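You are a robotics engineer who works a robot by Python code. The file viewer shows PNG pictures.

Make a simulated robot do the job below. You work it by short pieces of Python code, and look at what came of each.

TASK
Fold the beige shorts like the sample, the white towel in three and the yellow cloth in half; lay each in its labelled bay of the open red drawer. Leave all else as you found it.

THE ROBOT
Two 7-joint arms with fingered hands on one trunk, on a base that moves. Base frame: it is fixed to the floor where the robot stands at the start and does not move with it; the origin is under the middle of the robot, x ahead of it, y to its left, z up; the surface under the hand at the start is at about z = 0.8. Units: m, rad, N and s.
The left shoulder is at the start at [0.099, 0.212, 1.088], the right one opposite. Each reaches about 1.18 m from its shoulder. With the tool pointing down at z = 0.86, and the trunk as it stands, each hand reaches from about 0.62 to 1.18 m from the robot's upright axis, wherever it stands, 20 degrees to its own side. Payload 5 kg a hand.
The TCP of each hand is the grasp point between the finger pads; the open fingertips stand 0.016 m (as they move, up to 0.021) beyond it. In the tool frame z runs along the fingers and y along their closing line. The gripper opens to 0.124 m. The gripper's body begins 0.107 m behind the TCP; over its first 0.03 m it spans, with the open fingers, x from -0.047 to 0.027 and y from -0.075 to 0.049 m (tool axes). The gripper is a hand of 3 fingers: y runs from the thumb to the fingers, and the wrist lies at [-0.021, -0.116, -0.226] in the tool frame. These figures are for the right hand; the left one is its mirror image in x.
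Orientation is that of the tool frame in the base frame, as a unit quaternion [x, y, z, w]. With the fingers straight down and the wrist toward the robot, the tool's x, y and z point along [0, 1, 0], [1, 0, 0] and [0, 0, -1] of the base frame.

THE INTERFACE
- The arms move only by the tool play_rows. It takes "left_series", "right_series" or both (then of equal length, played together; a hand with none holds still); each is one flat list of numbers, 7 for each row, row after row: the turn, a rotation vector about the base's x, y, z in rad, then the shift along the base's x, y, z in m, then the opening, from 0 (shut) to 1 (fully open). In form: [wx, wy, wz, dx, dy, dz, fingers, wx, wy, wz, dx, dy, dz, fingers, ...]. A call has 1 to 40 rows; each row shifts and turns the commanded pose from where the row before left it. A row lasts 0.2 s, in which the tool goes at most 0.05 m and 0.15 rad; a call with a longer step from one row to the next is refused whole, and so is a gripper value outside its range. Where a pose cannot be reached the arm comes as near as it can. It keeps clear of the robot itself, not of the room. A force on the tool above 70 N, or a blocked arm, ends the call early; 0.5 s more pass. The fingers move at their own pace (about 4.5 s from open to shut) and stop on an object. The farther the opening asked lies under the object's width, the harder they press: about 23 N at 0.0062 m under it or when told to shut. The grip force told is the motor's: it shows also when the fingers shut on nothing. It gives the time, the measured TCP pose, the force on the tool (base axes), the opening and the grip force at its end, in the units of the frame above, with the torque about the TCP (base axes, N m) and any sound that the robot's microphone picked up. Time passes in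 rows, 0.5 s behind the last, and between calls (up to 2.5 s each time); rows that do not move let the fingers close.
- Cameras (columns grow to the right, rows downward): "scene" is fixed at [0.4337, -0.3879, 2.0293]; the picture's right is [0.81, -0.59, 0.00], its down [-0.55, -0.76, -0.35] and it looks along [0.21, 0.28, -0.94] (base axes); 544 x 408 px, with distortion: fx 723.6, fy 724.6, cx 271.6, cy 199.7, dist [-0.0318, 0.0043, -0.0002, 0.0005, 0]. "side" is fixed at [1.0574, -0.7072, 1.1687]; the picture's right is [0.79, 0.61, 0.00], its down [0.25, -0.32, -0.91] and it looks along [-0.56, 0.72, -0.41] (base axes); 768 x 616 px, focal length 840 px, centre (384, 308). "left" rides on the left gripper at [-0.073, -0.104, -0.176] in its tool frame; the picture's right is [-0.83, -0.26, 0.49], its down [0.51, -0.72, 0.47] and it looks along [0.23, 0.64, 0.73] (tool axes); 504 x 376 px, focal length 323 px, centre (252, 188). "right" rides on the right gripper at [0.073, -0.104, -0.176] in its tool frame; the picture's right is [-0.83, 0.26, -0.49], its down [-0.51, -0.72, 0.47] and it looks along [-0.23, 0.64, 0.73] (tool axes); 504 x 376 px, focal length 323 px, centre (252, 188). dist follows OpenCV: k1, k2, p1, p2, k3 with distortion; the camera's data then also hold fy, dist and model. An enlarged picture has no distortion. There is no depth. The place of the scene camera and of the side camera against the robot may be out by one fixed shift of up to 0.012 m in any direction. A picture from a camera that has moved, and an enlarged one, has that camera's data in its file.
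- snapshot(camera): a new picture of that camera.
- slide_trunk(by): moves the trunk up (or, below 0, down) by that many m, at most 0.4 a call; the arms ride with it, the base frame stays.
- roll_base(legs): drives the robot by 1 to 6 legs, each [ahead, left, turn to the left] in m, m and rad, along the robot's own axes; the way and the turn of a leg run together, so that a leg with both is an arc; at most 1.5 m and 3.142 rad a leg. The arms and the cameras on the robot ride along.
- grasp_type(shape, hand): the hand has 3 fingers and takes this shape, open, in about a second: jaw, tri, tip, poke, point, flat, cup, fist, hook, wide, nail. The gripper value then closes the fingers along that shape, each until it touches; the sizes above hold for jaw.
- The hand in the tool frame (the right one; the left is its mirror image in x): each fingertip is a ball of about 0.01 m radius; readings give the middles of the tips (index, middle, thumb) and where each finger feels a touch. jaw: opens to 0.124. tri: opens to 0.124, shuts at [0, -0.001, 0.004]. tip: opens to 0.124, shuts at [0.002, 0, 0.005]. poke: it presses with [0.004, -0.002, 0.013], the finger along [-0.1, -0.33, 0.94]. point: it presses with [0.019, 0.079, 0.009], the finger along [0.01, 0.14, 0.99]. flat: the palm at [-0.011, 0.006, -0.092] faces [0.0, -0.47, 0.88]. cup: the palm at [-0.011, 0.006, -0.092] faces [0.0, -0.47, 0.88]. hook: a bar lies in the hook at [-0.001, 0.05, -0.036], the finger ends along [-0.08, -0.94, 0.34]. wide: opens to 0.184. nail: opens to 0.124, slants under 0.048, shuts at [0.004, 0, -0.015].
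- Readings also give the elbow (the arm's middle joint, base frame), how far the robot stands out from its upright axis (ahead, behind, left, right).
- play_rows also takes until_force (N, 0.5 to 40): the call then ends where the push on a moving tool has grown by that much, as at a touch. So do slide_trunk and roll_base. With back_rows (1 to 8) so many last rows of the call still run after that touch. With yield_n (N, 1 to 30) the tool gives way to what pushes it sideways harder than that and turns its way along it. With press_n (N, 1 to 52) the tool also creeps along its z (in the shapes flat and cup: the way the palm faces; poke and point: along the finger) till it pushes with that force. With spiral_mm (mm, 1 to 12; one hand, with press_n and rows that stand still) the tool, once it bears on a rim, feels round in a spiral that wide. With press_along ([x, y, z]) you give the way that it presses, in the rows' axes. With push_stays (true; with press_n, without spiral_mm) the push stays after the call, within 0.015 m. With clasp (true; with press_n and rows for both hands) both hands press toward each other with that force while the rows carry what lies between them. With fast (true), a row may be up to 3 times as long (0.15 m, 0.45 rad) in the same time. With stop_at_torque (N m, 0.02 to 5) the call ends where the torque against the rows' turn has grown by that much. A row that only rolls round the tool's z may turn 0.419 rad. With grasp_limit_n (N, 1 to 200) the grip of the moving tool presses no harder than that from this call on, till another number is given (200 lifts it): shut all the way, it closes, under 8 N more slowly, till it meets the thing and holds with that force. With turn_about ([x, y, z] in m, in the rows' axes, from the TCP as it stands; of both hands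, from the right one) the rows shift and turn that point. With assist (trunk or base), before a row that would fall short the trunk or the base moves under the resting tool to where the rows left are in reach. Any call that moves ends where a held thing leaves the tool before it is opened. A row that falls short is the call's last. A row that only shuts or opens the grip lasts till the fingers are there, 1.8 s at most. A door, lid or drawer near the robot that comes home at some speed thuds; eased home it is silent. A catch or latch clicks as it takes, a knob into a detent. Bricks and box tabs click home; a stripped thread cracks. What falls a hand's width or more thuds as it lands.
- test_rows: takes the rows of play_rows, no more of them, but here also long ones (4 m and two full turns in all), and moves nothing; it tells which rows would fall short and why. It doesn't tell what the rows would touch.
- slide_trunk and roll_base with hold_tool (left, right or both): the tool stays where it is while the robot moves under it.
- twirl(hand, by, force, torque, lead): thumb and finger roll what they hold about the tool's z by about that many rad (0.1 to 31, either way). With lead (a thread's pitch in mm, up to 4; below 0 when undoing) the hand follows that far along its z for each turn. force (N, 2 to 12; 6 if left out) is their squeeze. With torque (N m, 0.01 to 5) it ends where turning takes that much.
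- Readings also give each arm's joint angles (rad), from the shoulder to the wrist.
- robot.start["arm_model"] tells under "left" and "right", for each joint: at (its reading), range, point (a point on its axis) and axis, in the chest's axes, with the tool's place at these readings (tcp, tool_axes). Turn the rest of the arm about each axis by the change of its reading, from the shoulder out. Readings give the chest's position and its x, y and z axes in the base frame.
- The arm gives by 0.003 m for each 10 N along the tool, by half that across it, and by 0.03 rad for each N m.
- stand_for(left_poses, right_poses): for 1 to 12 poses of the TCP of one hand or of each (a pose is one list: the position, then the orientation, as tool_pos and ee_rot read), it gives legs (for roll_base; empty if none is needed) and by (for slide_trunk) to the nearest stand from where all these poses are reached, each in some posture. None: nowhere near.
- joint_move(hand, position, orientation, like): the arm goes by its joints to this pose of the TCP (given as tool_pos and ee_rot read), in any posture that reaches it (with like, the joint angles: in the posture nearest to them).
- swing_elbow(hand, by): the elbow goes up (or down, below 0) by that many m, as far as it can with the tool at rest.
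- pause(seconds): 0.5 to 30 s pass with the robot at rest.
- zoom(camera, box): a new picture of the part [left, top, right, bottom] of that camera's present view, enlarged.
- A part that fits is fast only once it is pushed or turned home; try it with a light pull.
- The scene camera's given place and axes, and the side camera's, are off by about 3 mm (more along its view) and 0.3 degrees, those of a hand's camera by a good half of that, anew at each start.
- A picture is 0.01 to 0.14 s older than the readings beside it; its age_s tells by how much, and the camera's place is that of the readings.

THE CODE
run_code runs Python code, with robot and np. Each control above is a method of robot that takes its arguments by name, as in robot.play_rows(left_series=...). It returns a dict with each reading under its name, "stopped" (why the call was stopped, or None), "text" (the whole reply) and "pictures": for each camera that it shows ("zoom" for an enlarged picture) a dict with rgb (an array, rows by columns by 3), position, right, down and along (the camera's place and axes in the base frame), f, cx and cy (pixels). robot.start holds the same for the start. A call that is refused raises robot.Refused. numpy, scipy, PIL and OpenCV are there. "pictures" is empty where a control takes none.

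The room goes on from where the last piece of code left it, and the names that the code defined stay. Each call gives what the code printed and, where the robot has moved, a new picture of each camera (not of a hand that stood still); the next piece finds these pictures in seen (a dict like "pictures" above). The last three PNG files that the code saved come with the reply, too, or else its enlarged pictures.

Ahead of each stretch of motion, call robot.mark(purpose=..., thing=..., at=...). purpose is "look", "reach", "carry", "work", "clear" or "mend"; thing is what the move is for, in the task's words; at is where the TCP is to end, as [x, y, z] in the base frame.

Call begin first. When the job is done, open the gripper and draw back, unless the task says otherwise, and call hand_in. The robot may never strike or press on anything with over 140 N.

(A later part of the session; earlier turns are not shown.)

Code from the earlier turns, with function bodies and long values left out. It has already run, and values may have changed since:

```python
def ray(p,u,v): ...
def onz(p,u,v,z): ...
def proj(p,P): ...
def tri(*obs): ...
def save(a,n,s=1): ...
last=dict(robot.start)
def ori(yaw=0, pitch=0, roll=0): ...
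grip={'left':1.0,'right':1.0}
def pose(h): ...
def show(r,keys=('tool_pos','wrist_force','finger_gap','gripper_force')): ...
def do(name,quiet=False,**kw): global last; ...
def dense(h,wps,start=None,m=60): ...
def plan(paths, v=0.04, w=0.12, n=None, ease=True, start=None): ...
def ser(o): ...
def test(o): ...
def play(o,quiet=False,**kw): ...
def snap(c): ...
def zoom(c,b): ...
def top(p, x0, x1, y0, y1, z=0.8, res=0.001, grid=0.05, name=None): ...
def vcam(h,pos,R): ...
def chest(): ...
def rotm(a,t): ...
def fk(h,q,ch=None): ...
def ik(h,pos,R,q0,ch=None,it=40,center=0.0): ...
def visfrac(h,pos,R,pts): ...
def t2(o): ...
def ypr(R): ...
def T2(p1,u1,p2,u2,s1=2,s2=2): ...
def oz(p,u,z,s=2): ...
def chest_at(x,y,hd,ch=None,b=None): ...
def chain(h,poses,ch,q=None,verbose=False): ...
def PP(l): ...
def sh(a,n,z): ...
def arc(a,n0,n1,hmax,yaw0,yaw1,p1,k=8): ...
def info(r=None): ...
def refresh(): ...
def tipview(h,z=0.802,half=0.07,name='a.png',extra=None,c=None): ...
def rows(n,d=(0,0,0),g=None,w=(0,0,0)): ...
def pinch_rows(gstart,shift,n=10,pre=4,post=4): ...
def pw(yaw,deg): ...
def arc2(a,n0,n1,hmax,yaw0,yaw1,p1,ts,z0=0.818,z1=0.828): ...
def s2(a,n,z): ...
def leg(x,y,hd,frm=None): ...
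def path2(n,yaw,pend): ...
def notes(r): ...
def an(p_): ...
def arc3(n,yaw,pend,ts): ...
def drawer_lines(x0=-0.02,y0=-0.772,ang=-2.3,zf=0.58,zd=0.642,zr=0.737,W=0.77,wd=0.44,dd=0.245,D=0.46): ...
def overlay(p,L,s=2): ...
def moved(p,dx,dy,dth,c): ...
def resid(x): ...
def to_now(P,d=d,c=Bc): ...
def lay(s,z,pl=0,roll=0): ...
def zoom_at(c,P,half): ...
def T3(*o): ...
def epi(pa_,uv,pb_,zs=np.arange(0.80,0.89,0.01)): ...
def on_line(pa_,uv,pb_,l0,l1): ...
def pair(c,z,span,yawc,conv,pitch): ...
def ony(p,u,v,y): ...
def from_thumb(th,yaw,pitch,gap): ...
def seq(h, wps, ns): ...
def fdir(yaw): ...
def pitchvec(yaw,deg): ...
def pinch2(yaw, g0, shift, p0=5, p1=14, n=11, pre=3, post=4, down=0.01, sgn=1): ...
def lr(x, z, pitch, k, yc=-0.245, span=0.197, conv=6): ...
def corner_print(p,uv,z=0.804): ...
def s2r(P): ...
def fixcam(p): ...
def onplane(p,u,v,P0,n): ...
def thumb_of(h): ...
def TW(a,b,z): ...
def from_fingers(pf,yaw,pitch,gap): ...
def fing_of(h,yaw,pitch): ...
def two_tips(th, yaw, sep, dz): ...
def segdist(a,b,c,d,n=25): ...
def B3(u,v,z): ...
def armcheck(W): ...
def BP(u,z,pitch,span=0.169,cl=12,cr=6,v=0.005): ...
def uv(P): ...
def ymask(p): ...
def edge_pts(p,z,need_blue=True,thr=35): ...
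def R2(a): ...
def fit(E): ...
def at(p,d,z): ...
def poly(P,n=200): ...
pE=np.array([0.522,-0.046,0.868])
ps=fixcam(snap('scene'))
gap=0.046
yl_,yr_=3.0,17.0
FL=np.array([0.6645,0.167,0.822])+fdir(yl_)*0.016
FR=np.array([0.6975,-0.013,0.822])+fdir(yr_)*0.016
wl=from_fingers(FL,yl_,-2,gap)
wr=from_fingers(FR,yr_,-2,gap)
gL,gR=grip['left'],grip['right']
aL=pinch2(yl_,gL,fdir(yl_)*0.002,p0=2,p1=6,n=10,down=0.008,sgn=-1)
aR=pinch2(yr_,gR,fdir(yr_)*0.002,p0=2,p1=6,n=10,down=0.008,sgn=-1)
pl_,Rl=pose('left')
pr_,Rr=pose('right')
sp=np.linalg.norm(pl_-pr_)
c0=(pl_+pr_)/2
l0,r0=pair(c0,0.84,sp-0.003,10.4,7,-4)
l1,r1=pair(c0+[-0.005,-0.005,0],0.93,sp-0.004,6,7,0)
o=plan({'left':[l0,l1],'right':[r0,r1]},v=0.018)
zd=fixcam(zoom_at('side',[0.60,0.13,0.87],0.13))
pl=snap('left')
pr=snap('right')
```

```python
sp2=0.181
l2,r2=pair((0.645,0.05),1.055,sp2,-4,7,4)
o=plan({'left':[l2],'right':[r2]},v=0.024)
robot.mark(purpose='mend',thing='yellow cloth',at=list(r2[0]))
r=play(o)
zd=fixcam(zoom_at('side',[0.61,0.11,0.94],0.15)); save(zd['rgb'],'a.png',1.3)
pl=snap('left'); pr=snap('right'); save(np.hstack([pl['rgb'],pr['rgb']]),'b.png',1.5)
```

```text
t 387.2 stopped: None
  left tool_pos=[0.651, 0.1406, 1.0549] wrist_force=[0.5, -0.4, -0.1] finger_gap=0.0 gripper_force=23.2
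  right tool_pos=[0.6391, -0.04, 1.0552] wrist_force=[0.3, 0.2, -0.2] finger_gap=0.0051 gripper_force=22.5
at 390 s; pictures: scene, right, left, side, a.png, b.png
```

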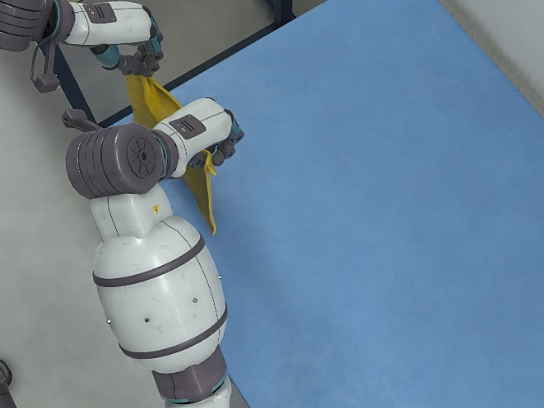

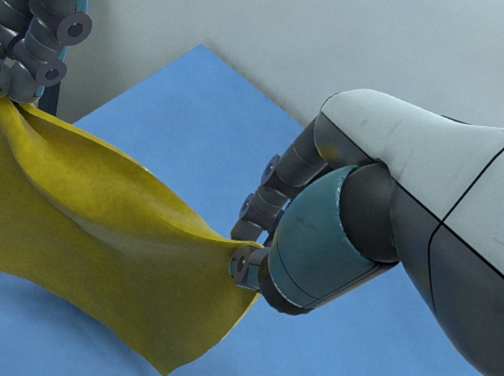

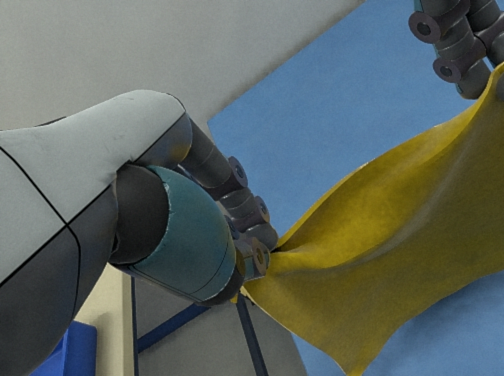

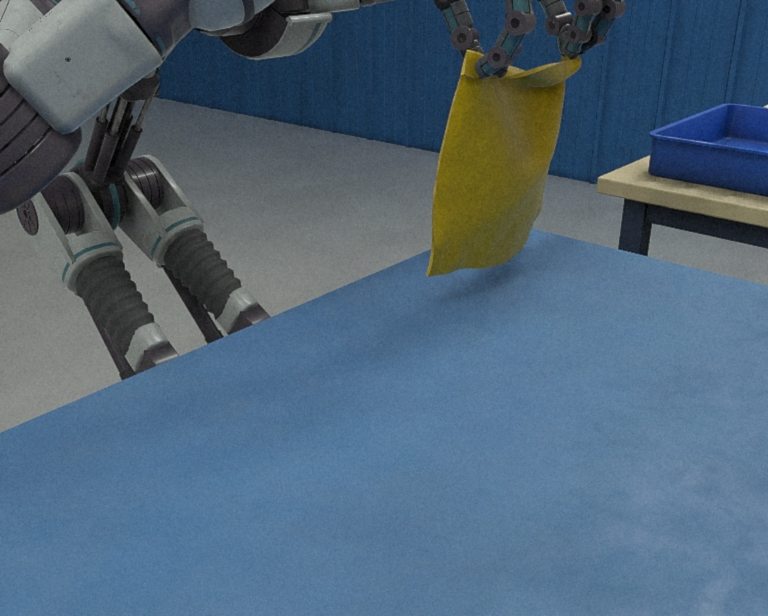

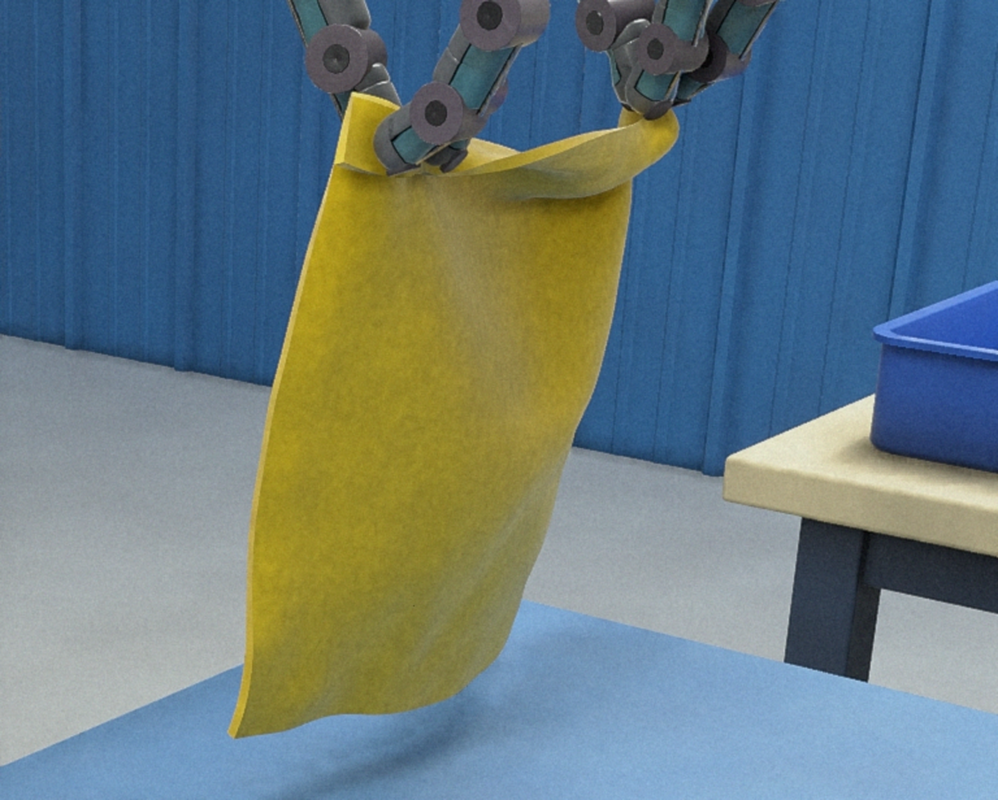

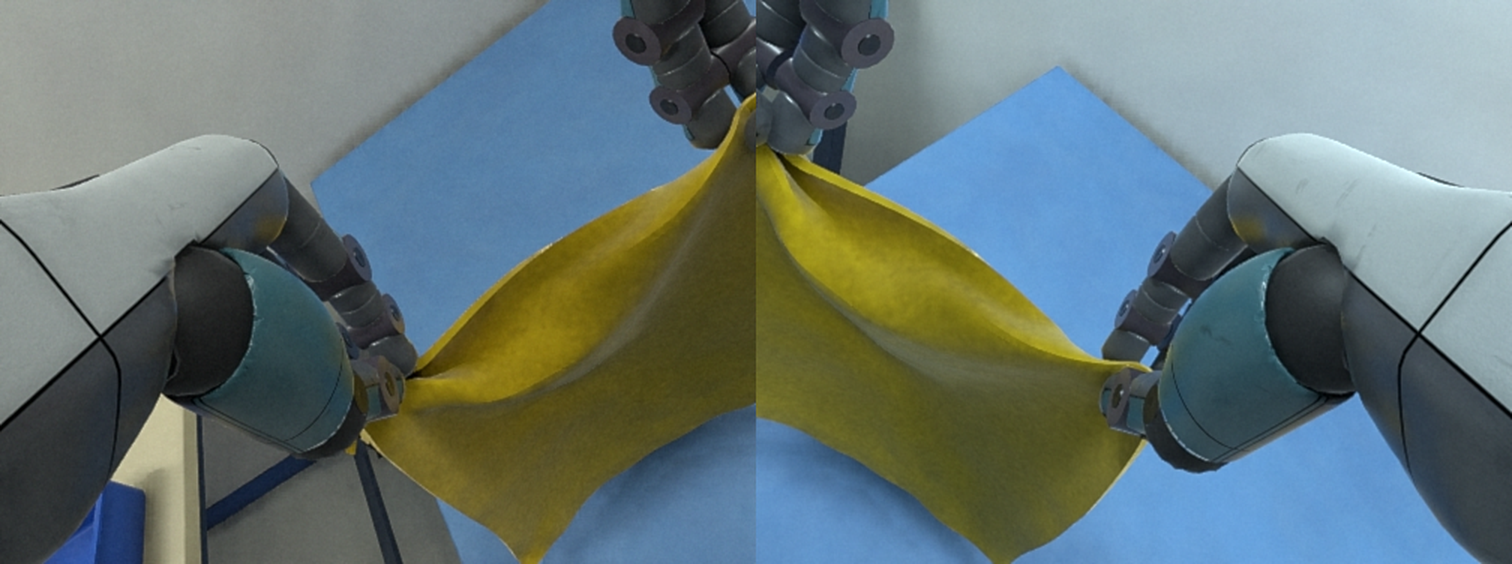

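```python
W=[pair((0.668,0.046),1.028,sp2,-5,7,2),pair((0.74,0.04),0.965,sp2,-5,7,0),pair((0.812,0.033),0.90,sp2,-5,7,-2)]
o=plan({'left':[w[0] for w in W],'right':[w[1] for w in W]},v=0.022)
print(t2(o))
robot.mark(purpose='work',thing='yellow cloth',at=list(W[-1][1][0]))
r=play(o)
info()
zd=fixcam(zoom_at('side',[0.70,0.11,0.85],0.12)); save(zd['rgb'],'a.png',1.3)
pl=snap('left'); pr=snap('right'); save(np.hstack([pl['rgb'],pr['rgb']]),'b.png',1.5)
ps=fixcam(snap('scene')); top(ps,0.55,0.92,-0.16,0.24,z=0.804,res=0.0006,name='c.png')
```

```text
every row is in reach
t 392.8 stopped: None
  left tool_pos=[0.8204, 0.1225, 0.9001] wrist_force=[0.7, -0.3, 0.6] finger_gap=0.0 gripper_force=23.1
  right tool_pos=[0.8044, -0.0571, 0.9003] wrist_force=[0.1, 0.3, 0.1] finger_gap=0.0051 gripper_force=23.0
left q [2.169, 0.578, -1.438, 1.567, 1.068, -1.295, 0.909] elbow [0.479, 0.534, 1.0789] ypr [-11.8  -1.9   0.2] tips [[0.8277, 0.1112, 0.8959], [0.8273, 0.1368, 0.8969], [0.8192, 0.123, 0.8986]]
right q [1.838, 0.559, -0.935, 1.592, 0.848, -1.513, 0.661] elbow [0.3812, -0.3441, 0.958] ypr [ 2.2 -1.7  0.3] tips [[0.8176, -0.0481, 0.8947], [0.8144, -0.072, 0.8968], [0.7963, -0.0559, 0.8983]]
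base [-0.0801, 0.138, -0.086] chest [0.0048, 0.1321, 1.0993]
at 393 s; pictures: scene, right, left, side, a.png, b.png, c.png
```

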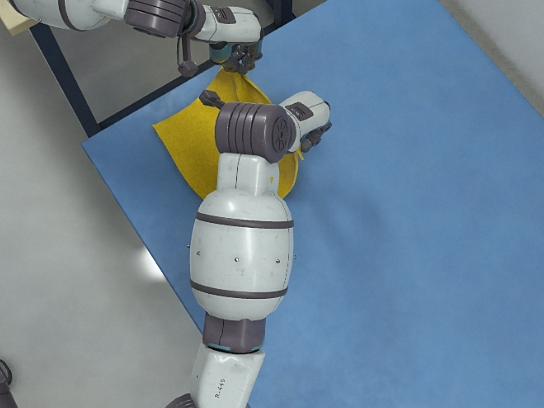

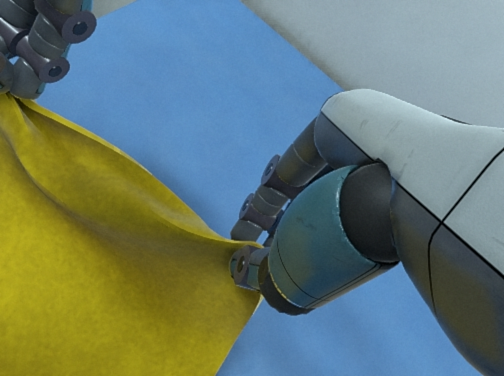

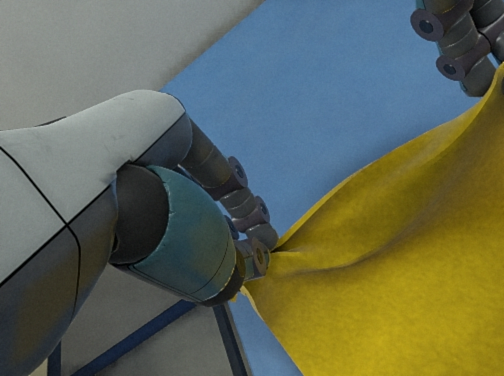

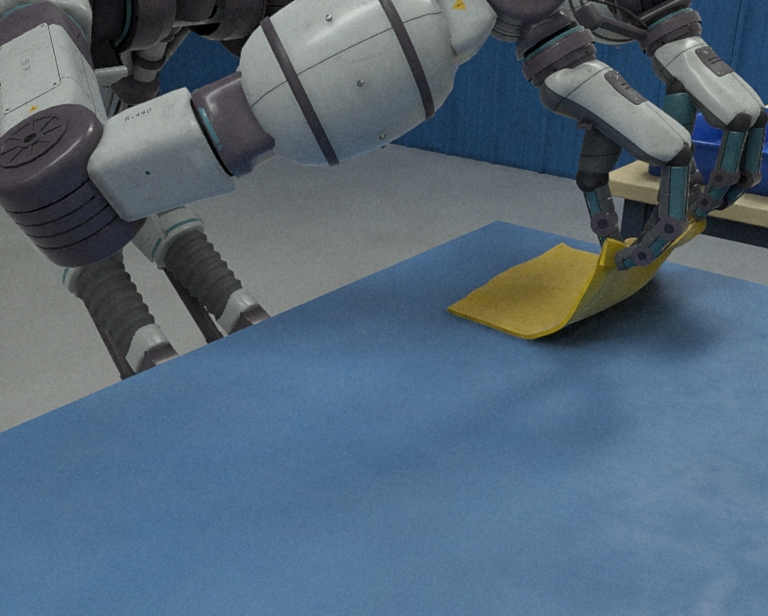

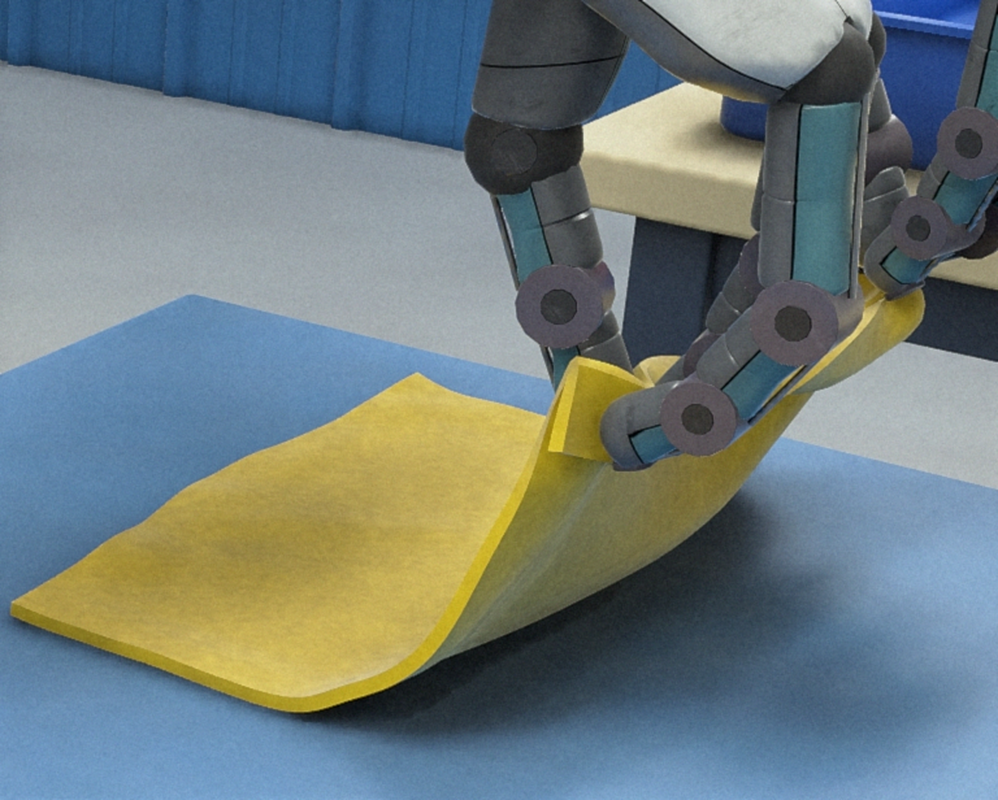

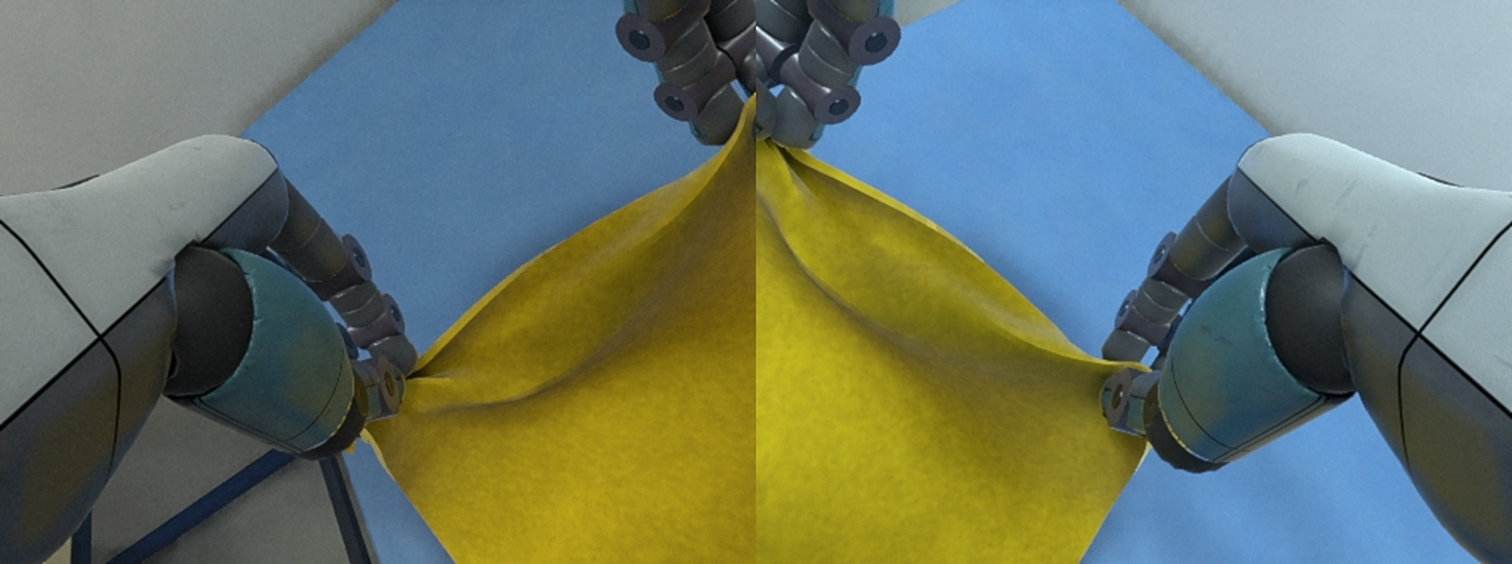

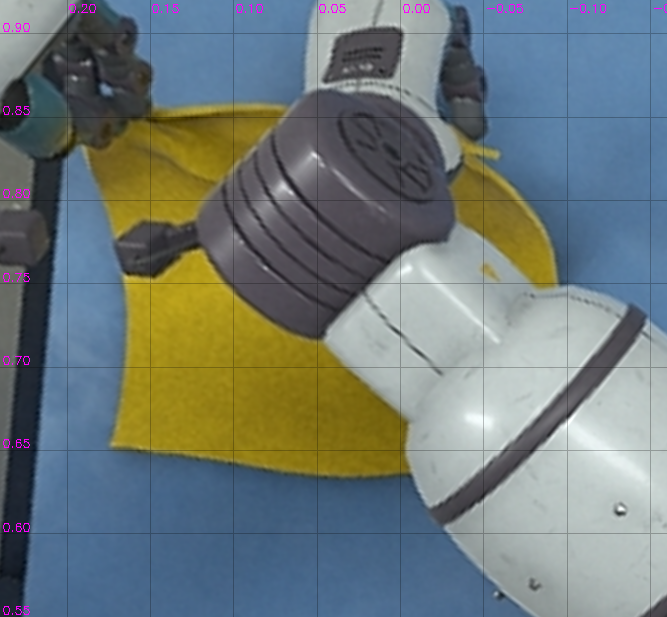

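```python
NLy=np.array([0.652,0.175,0.804]); NRy=onz(zd,11/1.3,603/1.3,0.8045); NLs=onz(zd,417/1.3,373/1.3,0.805); print(NRy,NLs)
NRy=NRy+[0,-0.002,0]
yawY=np.degrees(np.arctan2(-(NLy-NRy)[0],(NLy-NRy)[1])); print('yaw',yawY,'len',np.linalg.norm(NLy-NRy))
cN=(NLy+NRy)/2; f=fdir(yawY); l=fdir(yawY+90)
for h in ('left','right'):
    p_,_=pose(h); print(h,(p_-cN)@f,(p_-cN)@l)
def YP(a,z,pitch,da=0.0,v=0.0):
    l_,r_=pair(cN+a*f+v*l,z,0.1805,yawY,7,pitch); return (l_[0]+f*da,l_[1],0),r_
v0=float((((pose('left')[0]+pose('right')[0])/2)-cN)@l); print('v0',v0)
W=[YP(0.14,0.898,4,0,v0),YP(0.09,0.875,12,0.002,v0),YP(0.05,0.832,18,0.004,v0)]
o=plan({'left':[w[0] for w in W],'right':[w[1] for w in W]},v=0.017)
print(t2(o))
robot.mark(purpose='work',thing='yellow cloth',at=list(W[-1][1][0]))
r=play(o)
zd=fixcam(zoom_at('side',[0.68,0.08,0.82],0.11)); save(zd['rgb'],'a.png',1.3)
pl=snap('left'); pr=snap('right'); save(np.hstack([pl['rgb'],pr['rgb']]),'b.png',1.5)
ps=fixcam(snap('scene')); top(ps,0.55,0.92,-0.16,0.24,z=0.808,res=0.0006,name='c.png')
```

```text
[ 0.6382 -0.0833  0.8045] [0.6537 0.1762 0.805 ]
yaw -3.034904520853774 len 0.26068385935147786
left 0.17094338964673708 0.08683114480789682
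right 0.1644746283351451 -0.09336406913268944
v0 -0.0032664621623963073
every row is in reach
t 395.4 stopped: None
  left tool_pos=[0.7029, 0.1293, 0.8321] wrist_force=[0.9, -0.2, 0.7] finger_gap=0.0 gripper_force=23.1
  right tool_pos=[0.6905, -0.0518, 0.8313] wrist_force=[0.2, 0.3, -0.1] finger_gap=0.0047 gripper_force=22.9
at 395 s; pictures: scene, right, left, side, a.png, b.png, c.png
```

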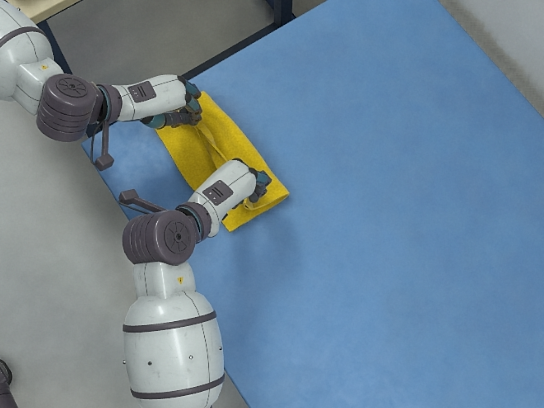

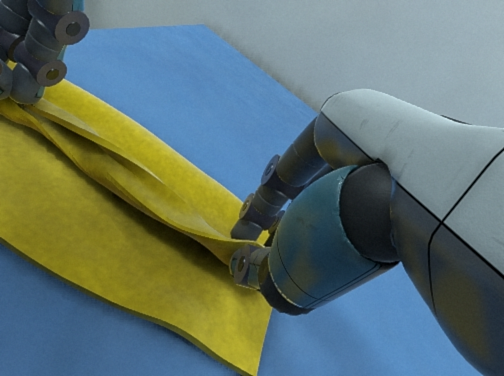

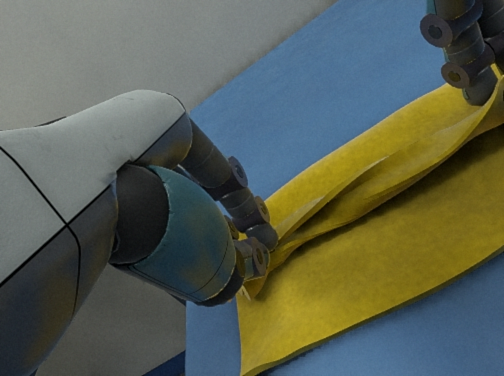

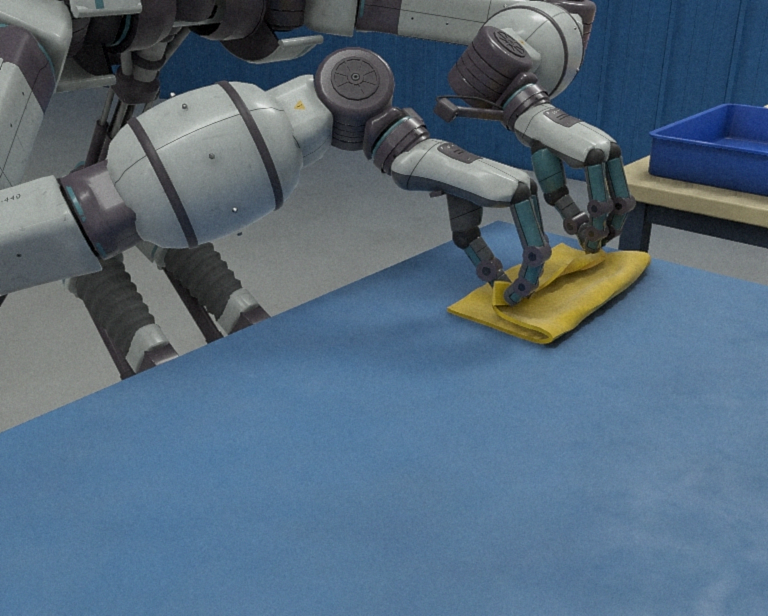

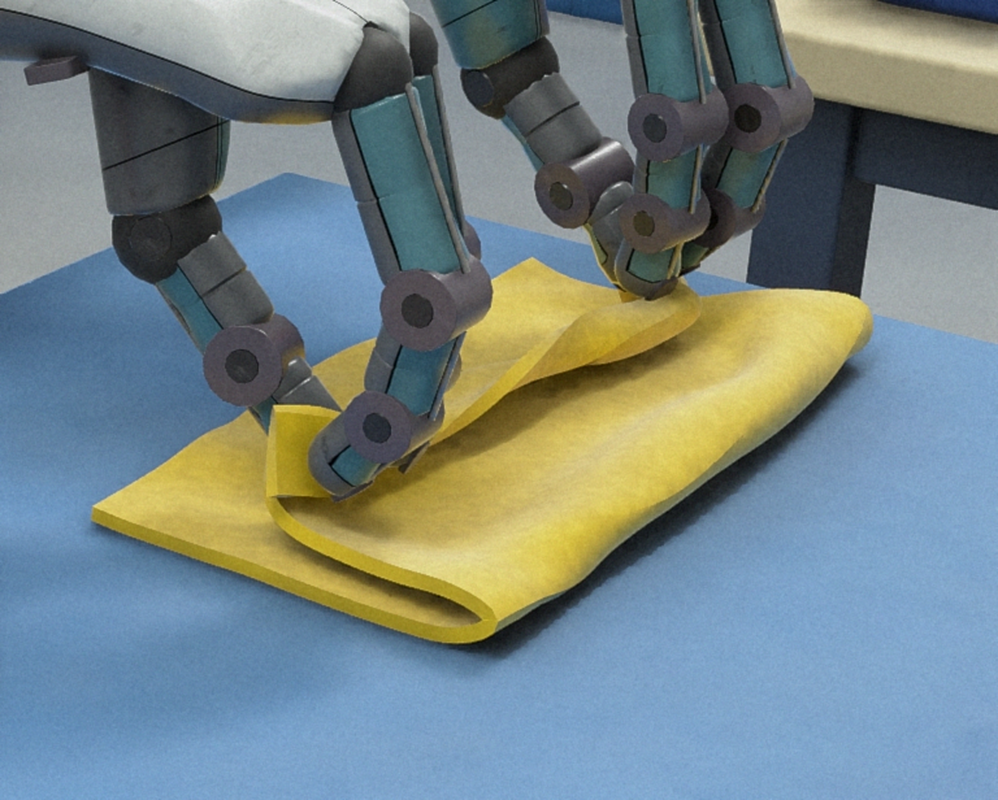

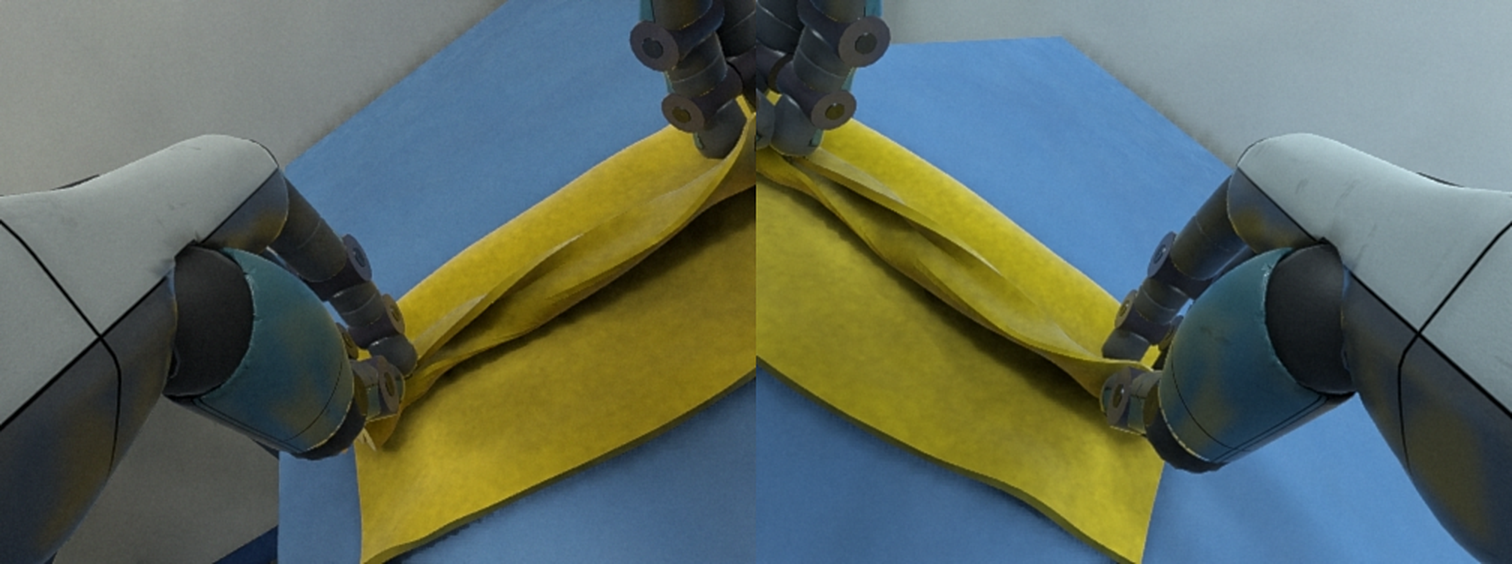

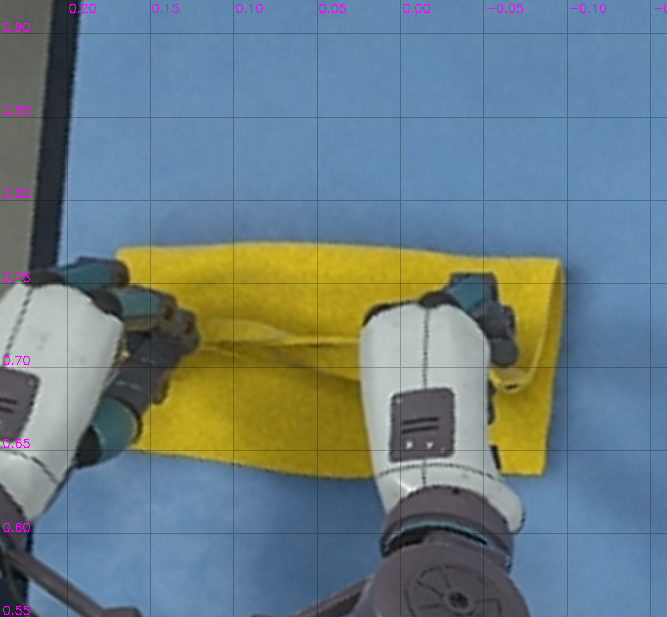

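```python
info()
print(last['text'] if 'text' in last else last)
pS=fixcam(snap('scene')); pD=fixcam(snap('side'))
zs=fixcam(zoom_at('scene',[0.68,0.11,0.81],0.2))
save(zs['rgb'],'a.png')
save(pD['rgb'],'b.png')
save(np.hstack([snap('left')['rgb'],snap('right')['rgb']]),'c.png',1.5)
```

```text
left q [2.011, 0.764, -1.524, 2.1, 0.475, -1.302, 1.381] elbow [0.4288, 0.613, 1.0188] ypr [-10.3  17.9   0.1] tips [[0.7113, 0.118, 0.8314], [0.7122, 0.143, 0.8305], [0.7027, 0.1299, 0.8314]]
right q [1.531, 0.798, -0.937, 2.112, 0.464, -1.302, 0.932] elbow [0.2629, -0.427, 0.8839] ypr [ 3.9 17.8 -0.2] tips [[0.7045, -0.0423, 0.8305], [0.7023, -0.0672, 0.8303], [0.6851, -0.0506, 0.8268]]
base [-0.0801, 0.138, -0.086] chest [0.0049, 0.1321, 1.0992]
clock: 395.4
left_tool_pos: [0.7029, 0.1293, 0.8321]
left_ee_rot: [0.758, 0.633, 0.1, 0.119]
left_wrist_force: [0.9, -0.2, 0.7]
left_torque: [0.01, 0.09, -0.03]
left_finger_gap: 0.0
left_gripper_force: 23.1
left_shape: jaw
left_fingertips: [[-0.0096, 0.0096, 0.0038], [0.0151, 0.0059, 0.0036], [0.0006, -0.0005, 0.0006]]
left_joint angles: [2.011, 0.764, -1.524, 2.1, 0.475, -1.302, 1.381]
left_elbow: [0.4288, 0.613, 1.0188]
right_tool_pos: [0.6905, -0.0518, 0.8313]
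right_ee_rot: [0.675, 0.722, 0.112, 0.107]
right_wrist_force: [0.2, 0.3, -0.1]
right_torque: [-0.05, 0.04, -0.01]
right_finger_gap: 0.0047
right_gripper_force: 22.9
right_shape: jaw
right_fingertips: [[0.0085, 0.0137, 0.0052], [-0.0161, 0.0099, 0.0043], [0.0016, -0.0064, 0.0027]]
right_joint angles: [1.531, 0.798, -0.937, 2.112, 0.464, -1.302, 0.932]
right_elbow: [0.2629, -0.427, 0.8839]
left joints allow a turn about the tool's z of: [4.189, -1.745]
right joints allow a turn about the tool's z of: [0.873, -4.014]
trunk travel left (down, up): [-0.276, 0.287]
robot x, y, heading: [-0.0801, 0.138, -0.086]
stands out: [0.84, 0.3, 0.6, 0.63]
chest position: [0.0049, 0.1321, 1.0992]
chest axes: [[0.8047, -0.072, -0.5892], [0.0891, 0.996, 0.0], [0.5869, -0.0525, 0.808]]
at 395 s; pictures: a.png, b.png, c.png
```

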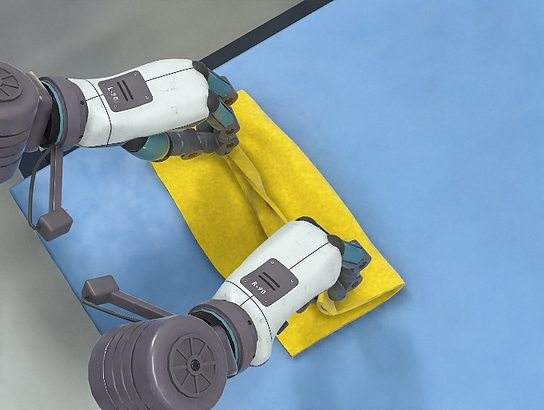

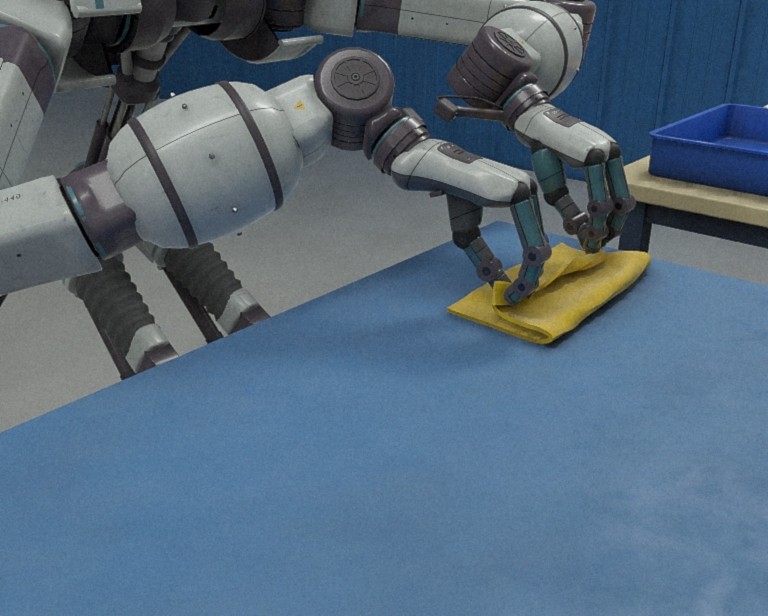

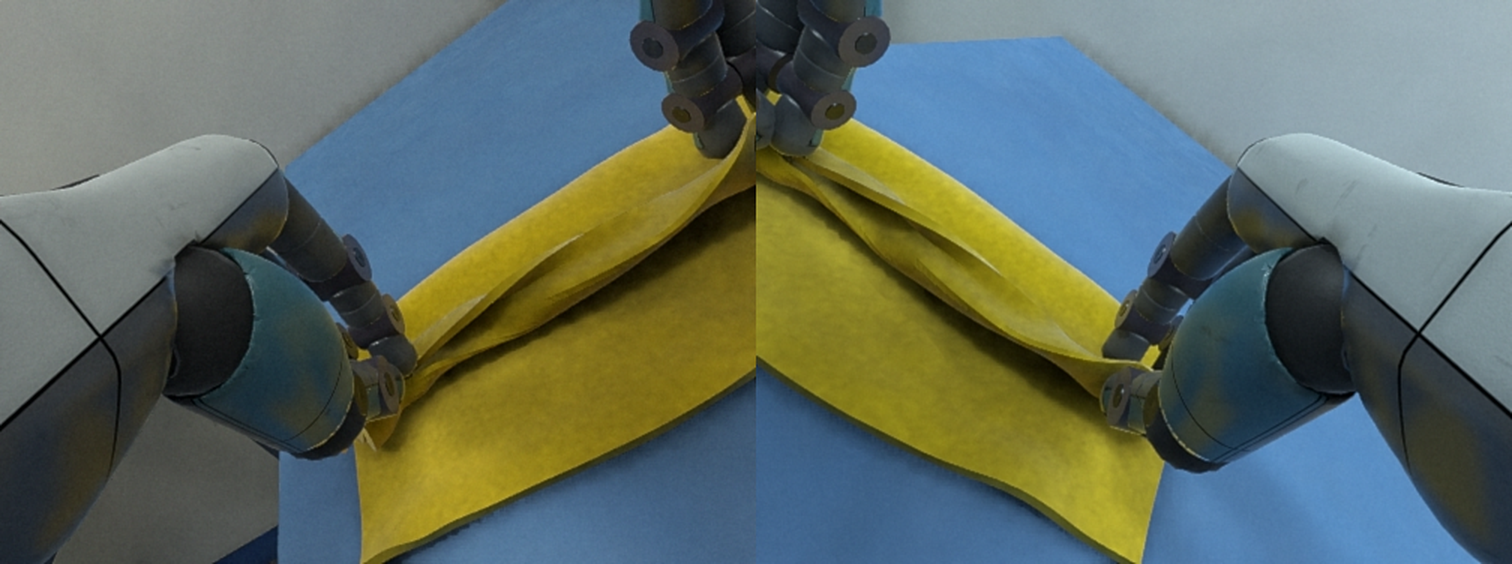

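```python
o={}
for h,yw in (('left',yawY-7),('right',yawY+7)):
    pf=fing_of(h,yw,18)
    w1=from_fingers(pf+[0,0,0.001],yw,8,0.025); w2=from_fingers(pf+[0,0,0.004],yw,-3,0.056)
    o[h]=np.vstack([seq(h,[w1,w2],[5,6]),rows(2,g=w2[2])])
print(t2(o))
robot.mark(purpose='clear',thing='yellow cloth',at=[float(x) for x in w2[0]])
r=play(o); info()
zs=fixcam(zoom_at('scene',[0.68,0.11,0.81],0.2))
save(zs['rgb'],'a.png')
zd=fixcam(zoom('side',[400,160,700,400])); save(zd['rgb'],'b.png')
save(np.hstack([snap('left')['rgb'],snap('right')['rgb']]),'c.png',1.5)
```

```text
every row is in reach
t 398.4 stopped: None
  left tool_pos=[0.68, 0.1328, 0.8423] wrist_force=[0.4, 0.0, 0.2] finger_gap=0.0538 gripper_force=0.1
  right tool_pos=[0.6665, -0.0529, 0.8413] wrist_force=[0.1, 0.0, -0.2] finger_gap=0.0528 gripper_force=0.2
left q [2.101, 0.717, -1.484, 1.974, 0.96, -1.393, 1.208] elbow [0.4468, 0.5941, 1.0539] ypr [-9.8 -2.9 -0.1] tips [[0.7145, 0.1192, 0.8352], [0.7187, 0.1425, 0.835], [0.6421, 0.141, 0.8411]]
right q [1.669, 0.737, -0.935, 1.991, 0.838, -1.56, 0.833] elbow [0.3071, -0.4079, 0.9171] ypr [ 4.  -2.7  0.2] tips [[0.7023, -0.0414, 0.8348], [0.7052, -0.0664, 0.8345], [0.6279, -0.0567, 0.8389]]
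base [-0.0801, 0.138, -0.086] chest [0.0046, 0.132, 1.0998]
at 398 s; pictures: scene, right, left, side, a.png, b.png, c.png
```

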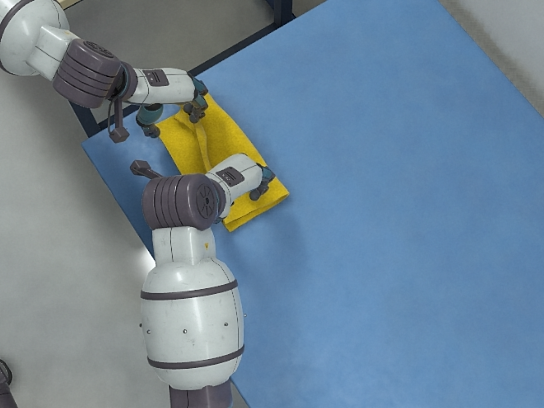

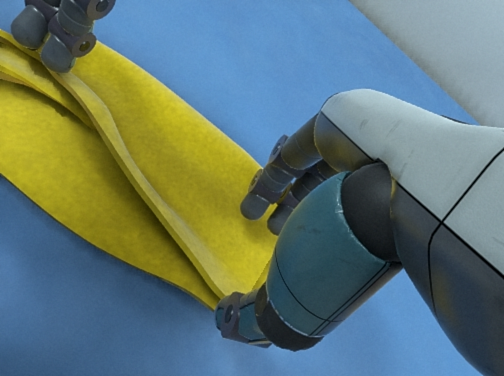

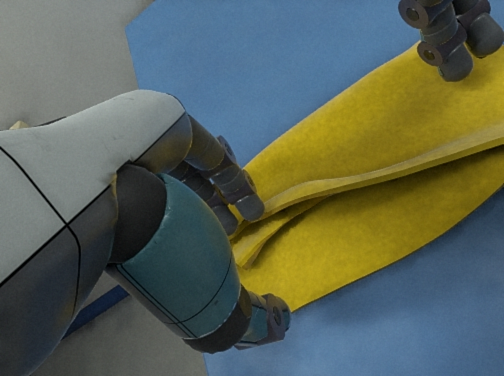

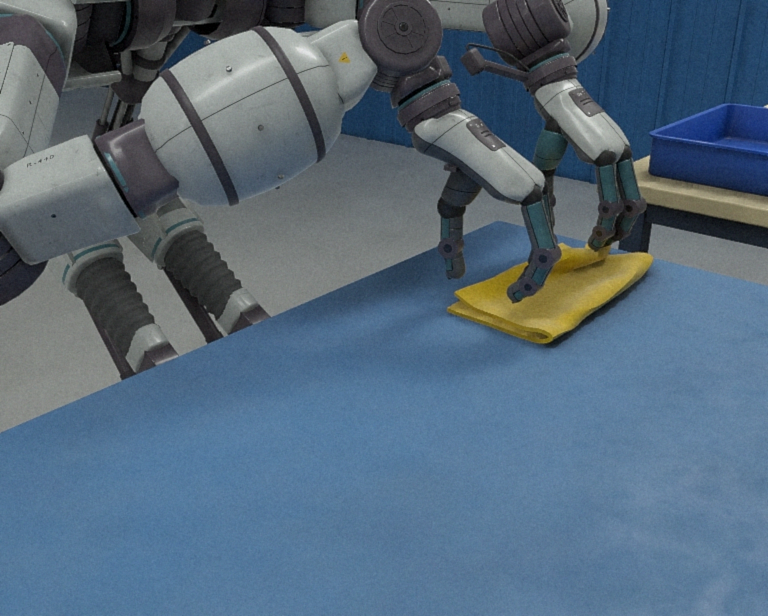

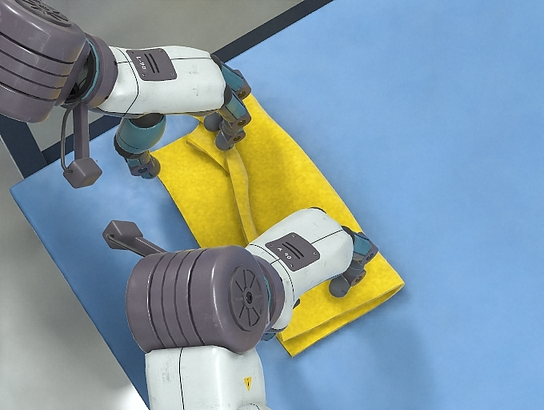

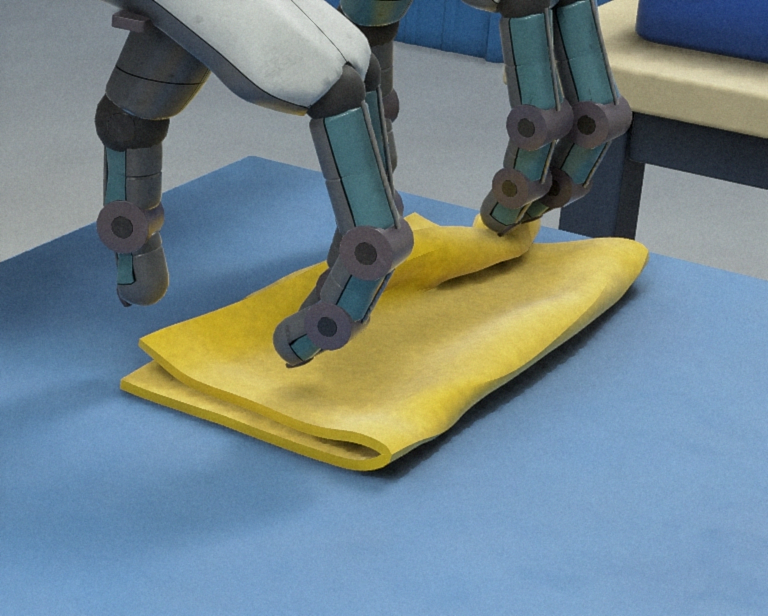

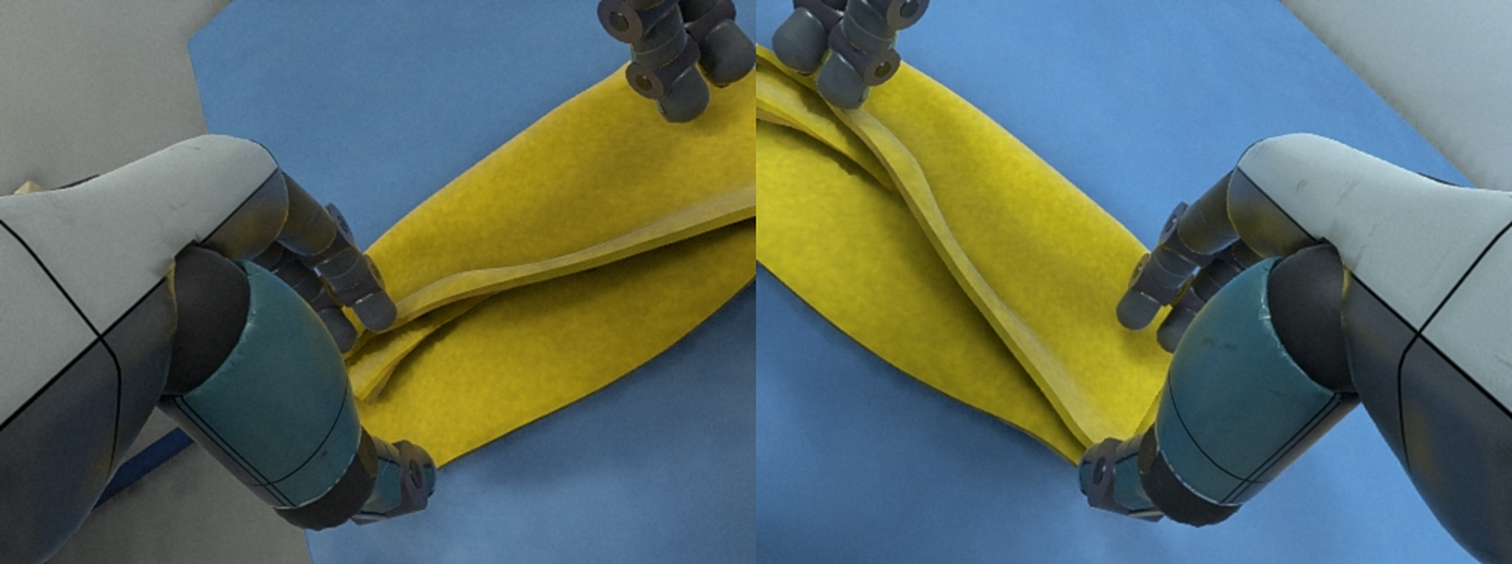

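```python
z1=zoom('left',[170,130,370,280]); save(z1['rgb'],'a.png',1.6)
z2=zoom('right',[0,10,160,130]); save(z2['rgb'],'b.png',1.6)
z3=fixcam(zoom('scene',[145,80,235,148])); save(z3['rgb'],'c.png',1.6)
print(last['text'][-900:])
```

```text
1.208]
left_elbow: [0.4468, 0.5941, 1.0539]
right_tool_pos: [0.6665, -0.0529, 0.8413]
right_ee_rot: [0.682, 0.731, -0.016, -0.017]
right_wrist_force: [0.1, 0.0, -0.2]
right_mean force: [0.14, -0.06, -0.2]
right_torque: [-0.01, 0.03, 0.0]
right_finger_gap: 0.0528
right_gripper_force: 0.2
right_shape: jaw
right_fingertips: [[0.009, 0.0368, 0.0048], [-0.0162, 0.0379, 0.005], [-0.0011, -0.0386, 0.0042]]
right_joint angles: [1.669, 0.737, -0.935, 1.991, 0.838, -1.56, 0.833]
right_elbow: [0.3071, -0.4079, 0.9171]
left joints allow a turn about the tool's z of: [3.84, -2.269]
right joints allow a turn about the tool's z of: [2.094, -3.665]
trunk travel left (down, up): [-0.276, 0.287]
robot x, y, heading: [-0.0801, 0.138, -0.086]
stands out: [0.84, 0.3, 0.58, 0.6]
chest position: [0.0046, 0.132, 1.0998]
chest axes: [[0.8051, -0.0721, -0.5887], [0.0892, 0.996, 0.0001], [0.5863, -0.0526, 0.8084]]
at 398 s; pictures: a.png, b.png, c.png
```

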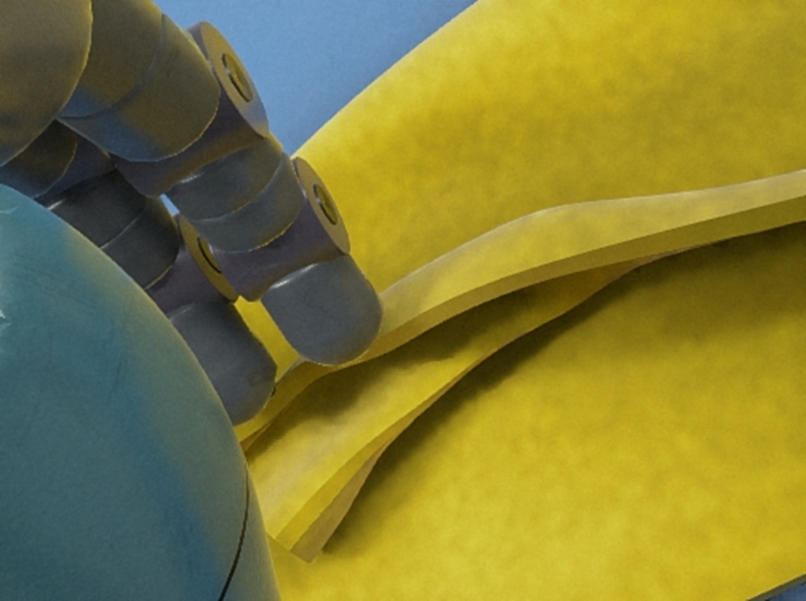

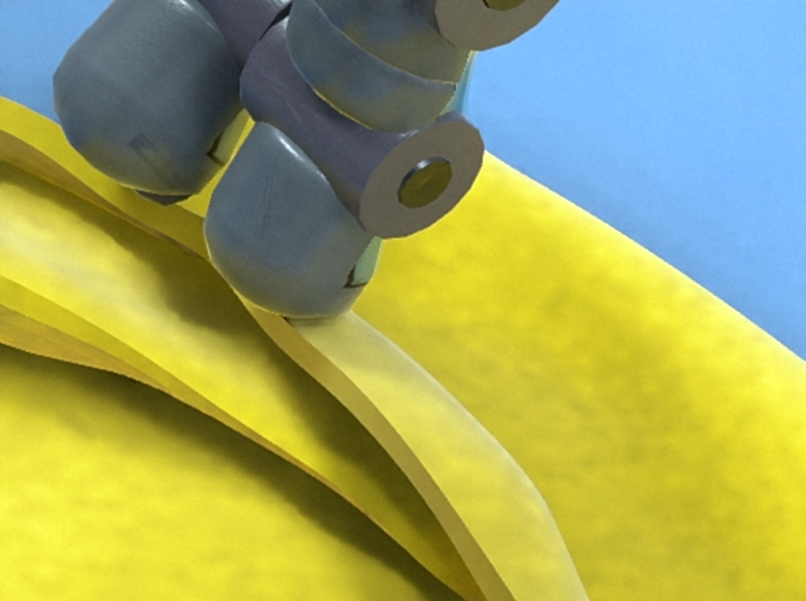

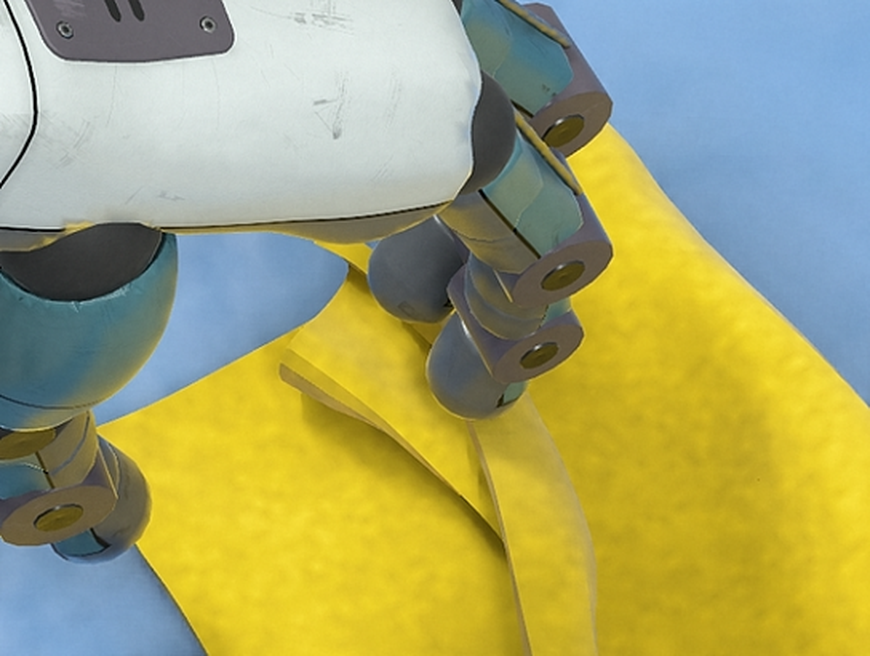

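```python
p_,R=pose('left')
tg=p_+np.array([0,0,0.022])-0.004*f
o={'left':seq('left',[(tg,R,grip['left'])],[3])}
robot.mark(purpose='clear',thing='yellow cloth',at=[float(x) for x in tg])
r=play(o); info()
zs=fixcam(zoom_at('scene',[0.68,0.11,0.81],0.2))
save(zs['rgb'],'a.png',1.5)
zd=fixcam(zoom('side',[400,160,700,400])); save(zd['rgb'],'b.png')
```

```text
t 399.4 stopped: None
  left tool_pos=[0.6756, 0.1337, 0.8638] wrist_force=[0.5, -0.2, 0.3] finger_gap=0.054 gripper_force=0.0
  right tool_pos=[0.6664, -0.0529, 0.8414] wrist_force=[0.1, -0.1, 0.1] finger_gap=0.0528 gripper_force=0.0
left q [2.121, 0.719, -1.461, 1.988, 0.988, -1.421, 1.203] elbow [0.446, 0.5951, 1.0618] ypr [-9.8 -2.9 -0.1] tips [[0.7101, 0.1201, 0.8567], [0.7143, 0.1434, 0.8565], [0.6377, 0.1419, 0.8626]]
right q [1.669, 0.737, -0.934, 1.991, 0.838, -1.559, 0.833] elbow [0.307, -0.4092, 0.9169] ypr [ 4.  -2.7  0.2] tips [[0.7022, -0.0414, 0.8349], [0.7051, -0.0664, 0.8346], [0.6278, -0.0567, 0.839]]
base [-0.0801, 0.138, -0.086] chest [0.0044, 0.1321, 1.0998]
at 399 s; pictures: scene, left, side, a.png, b.png
```

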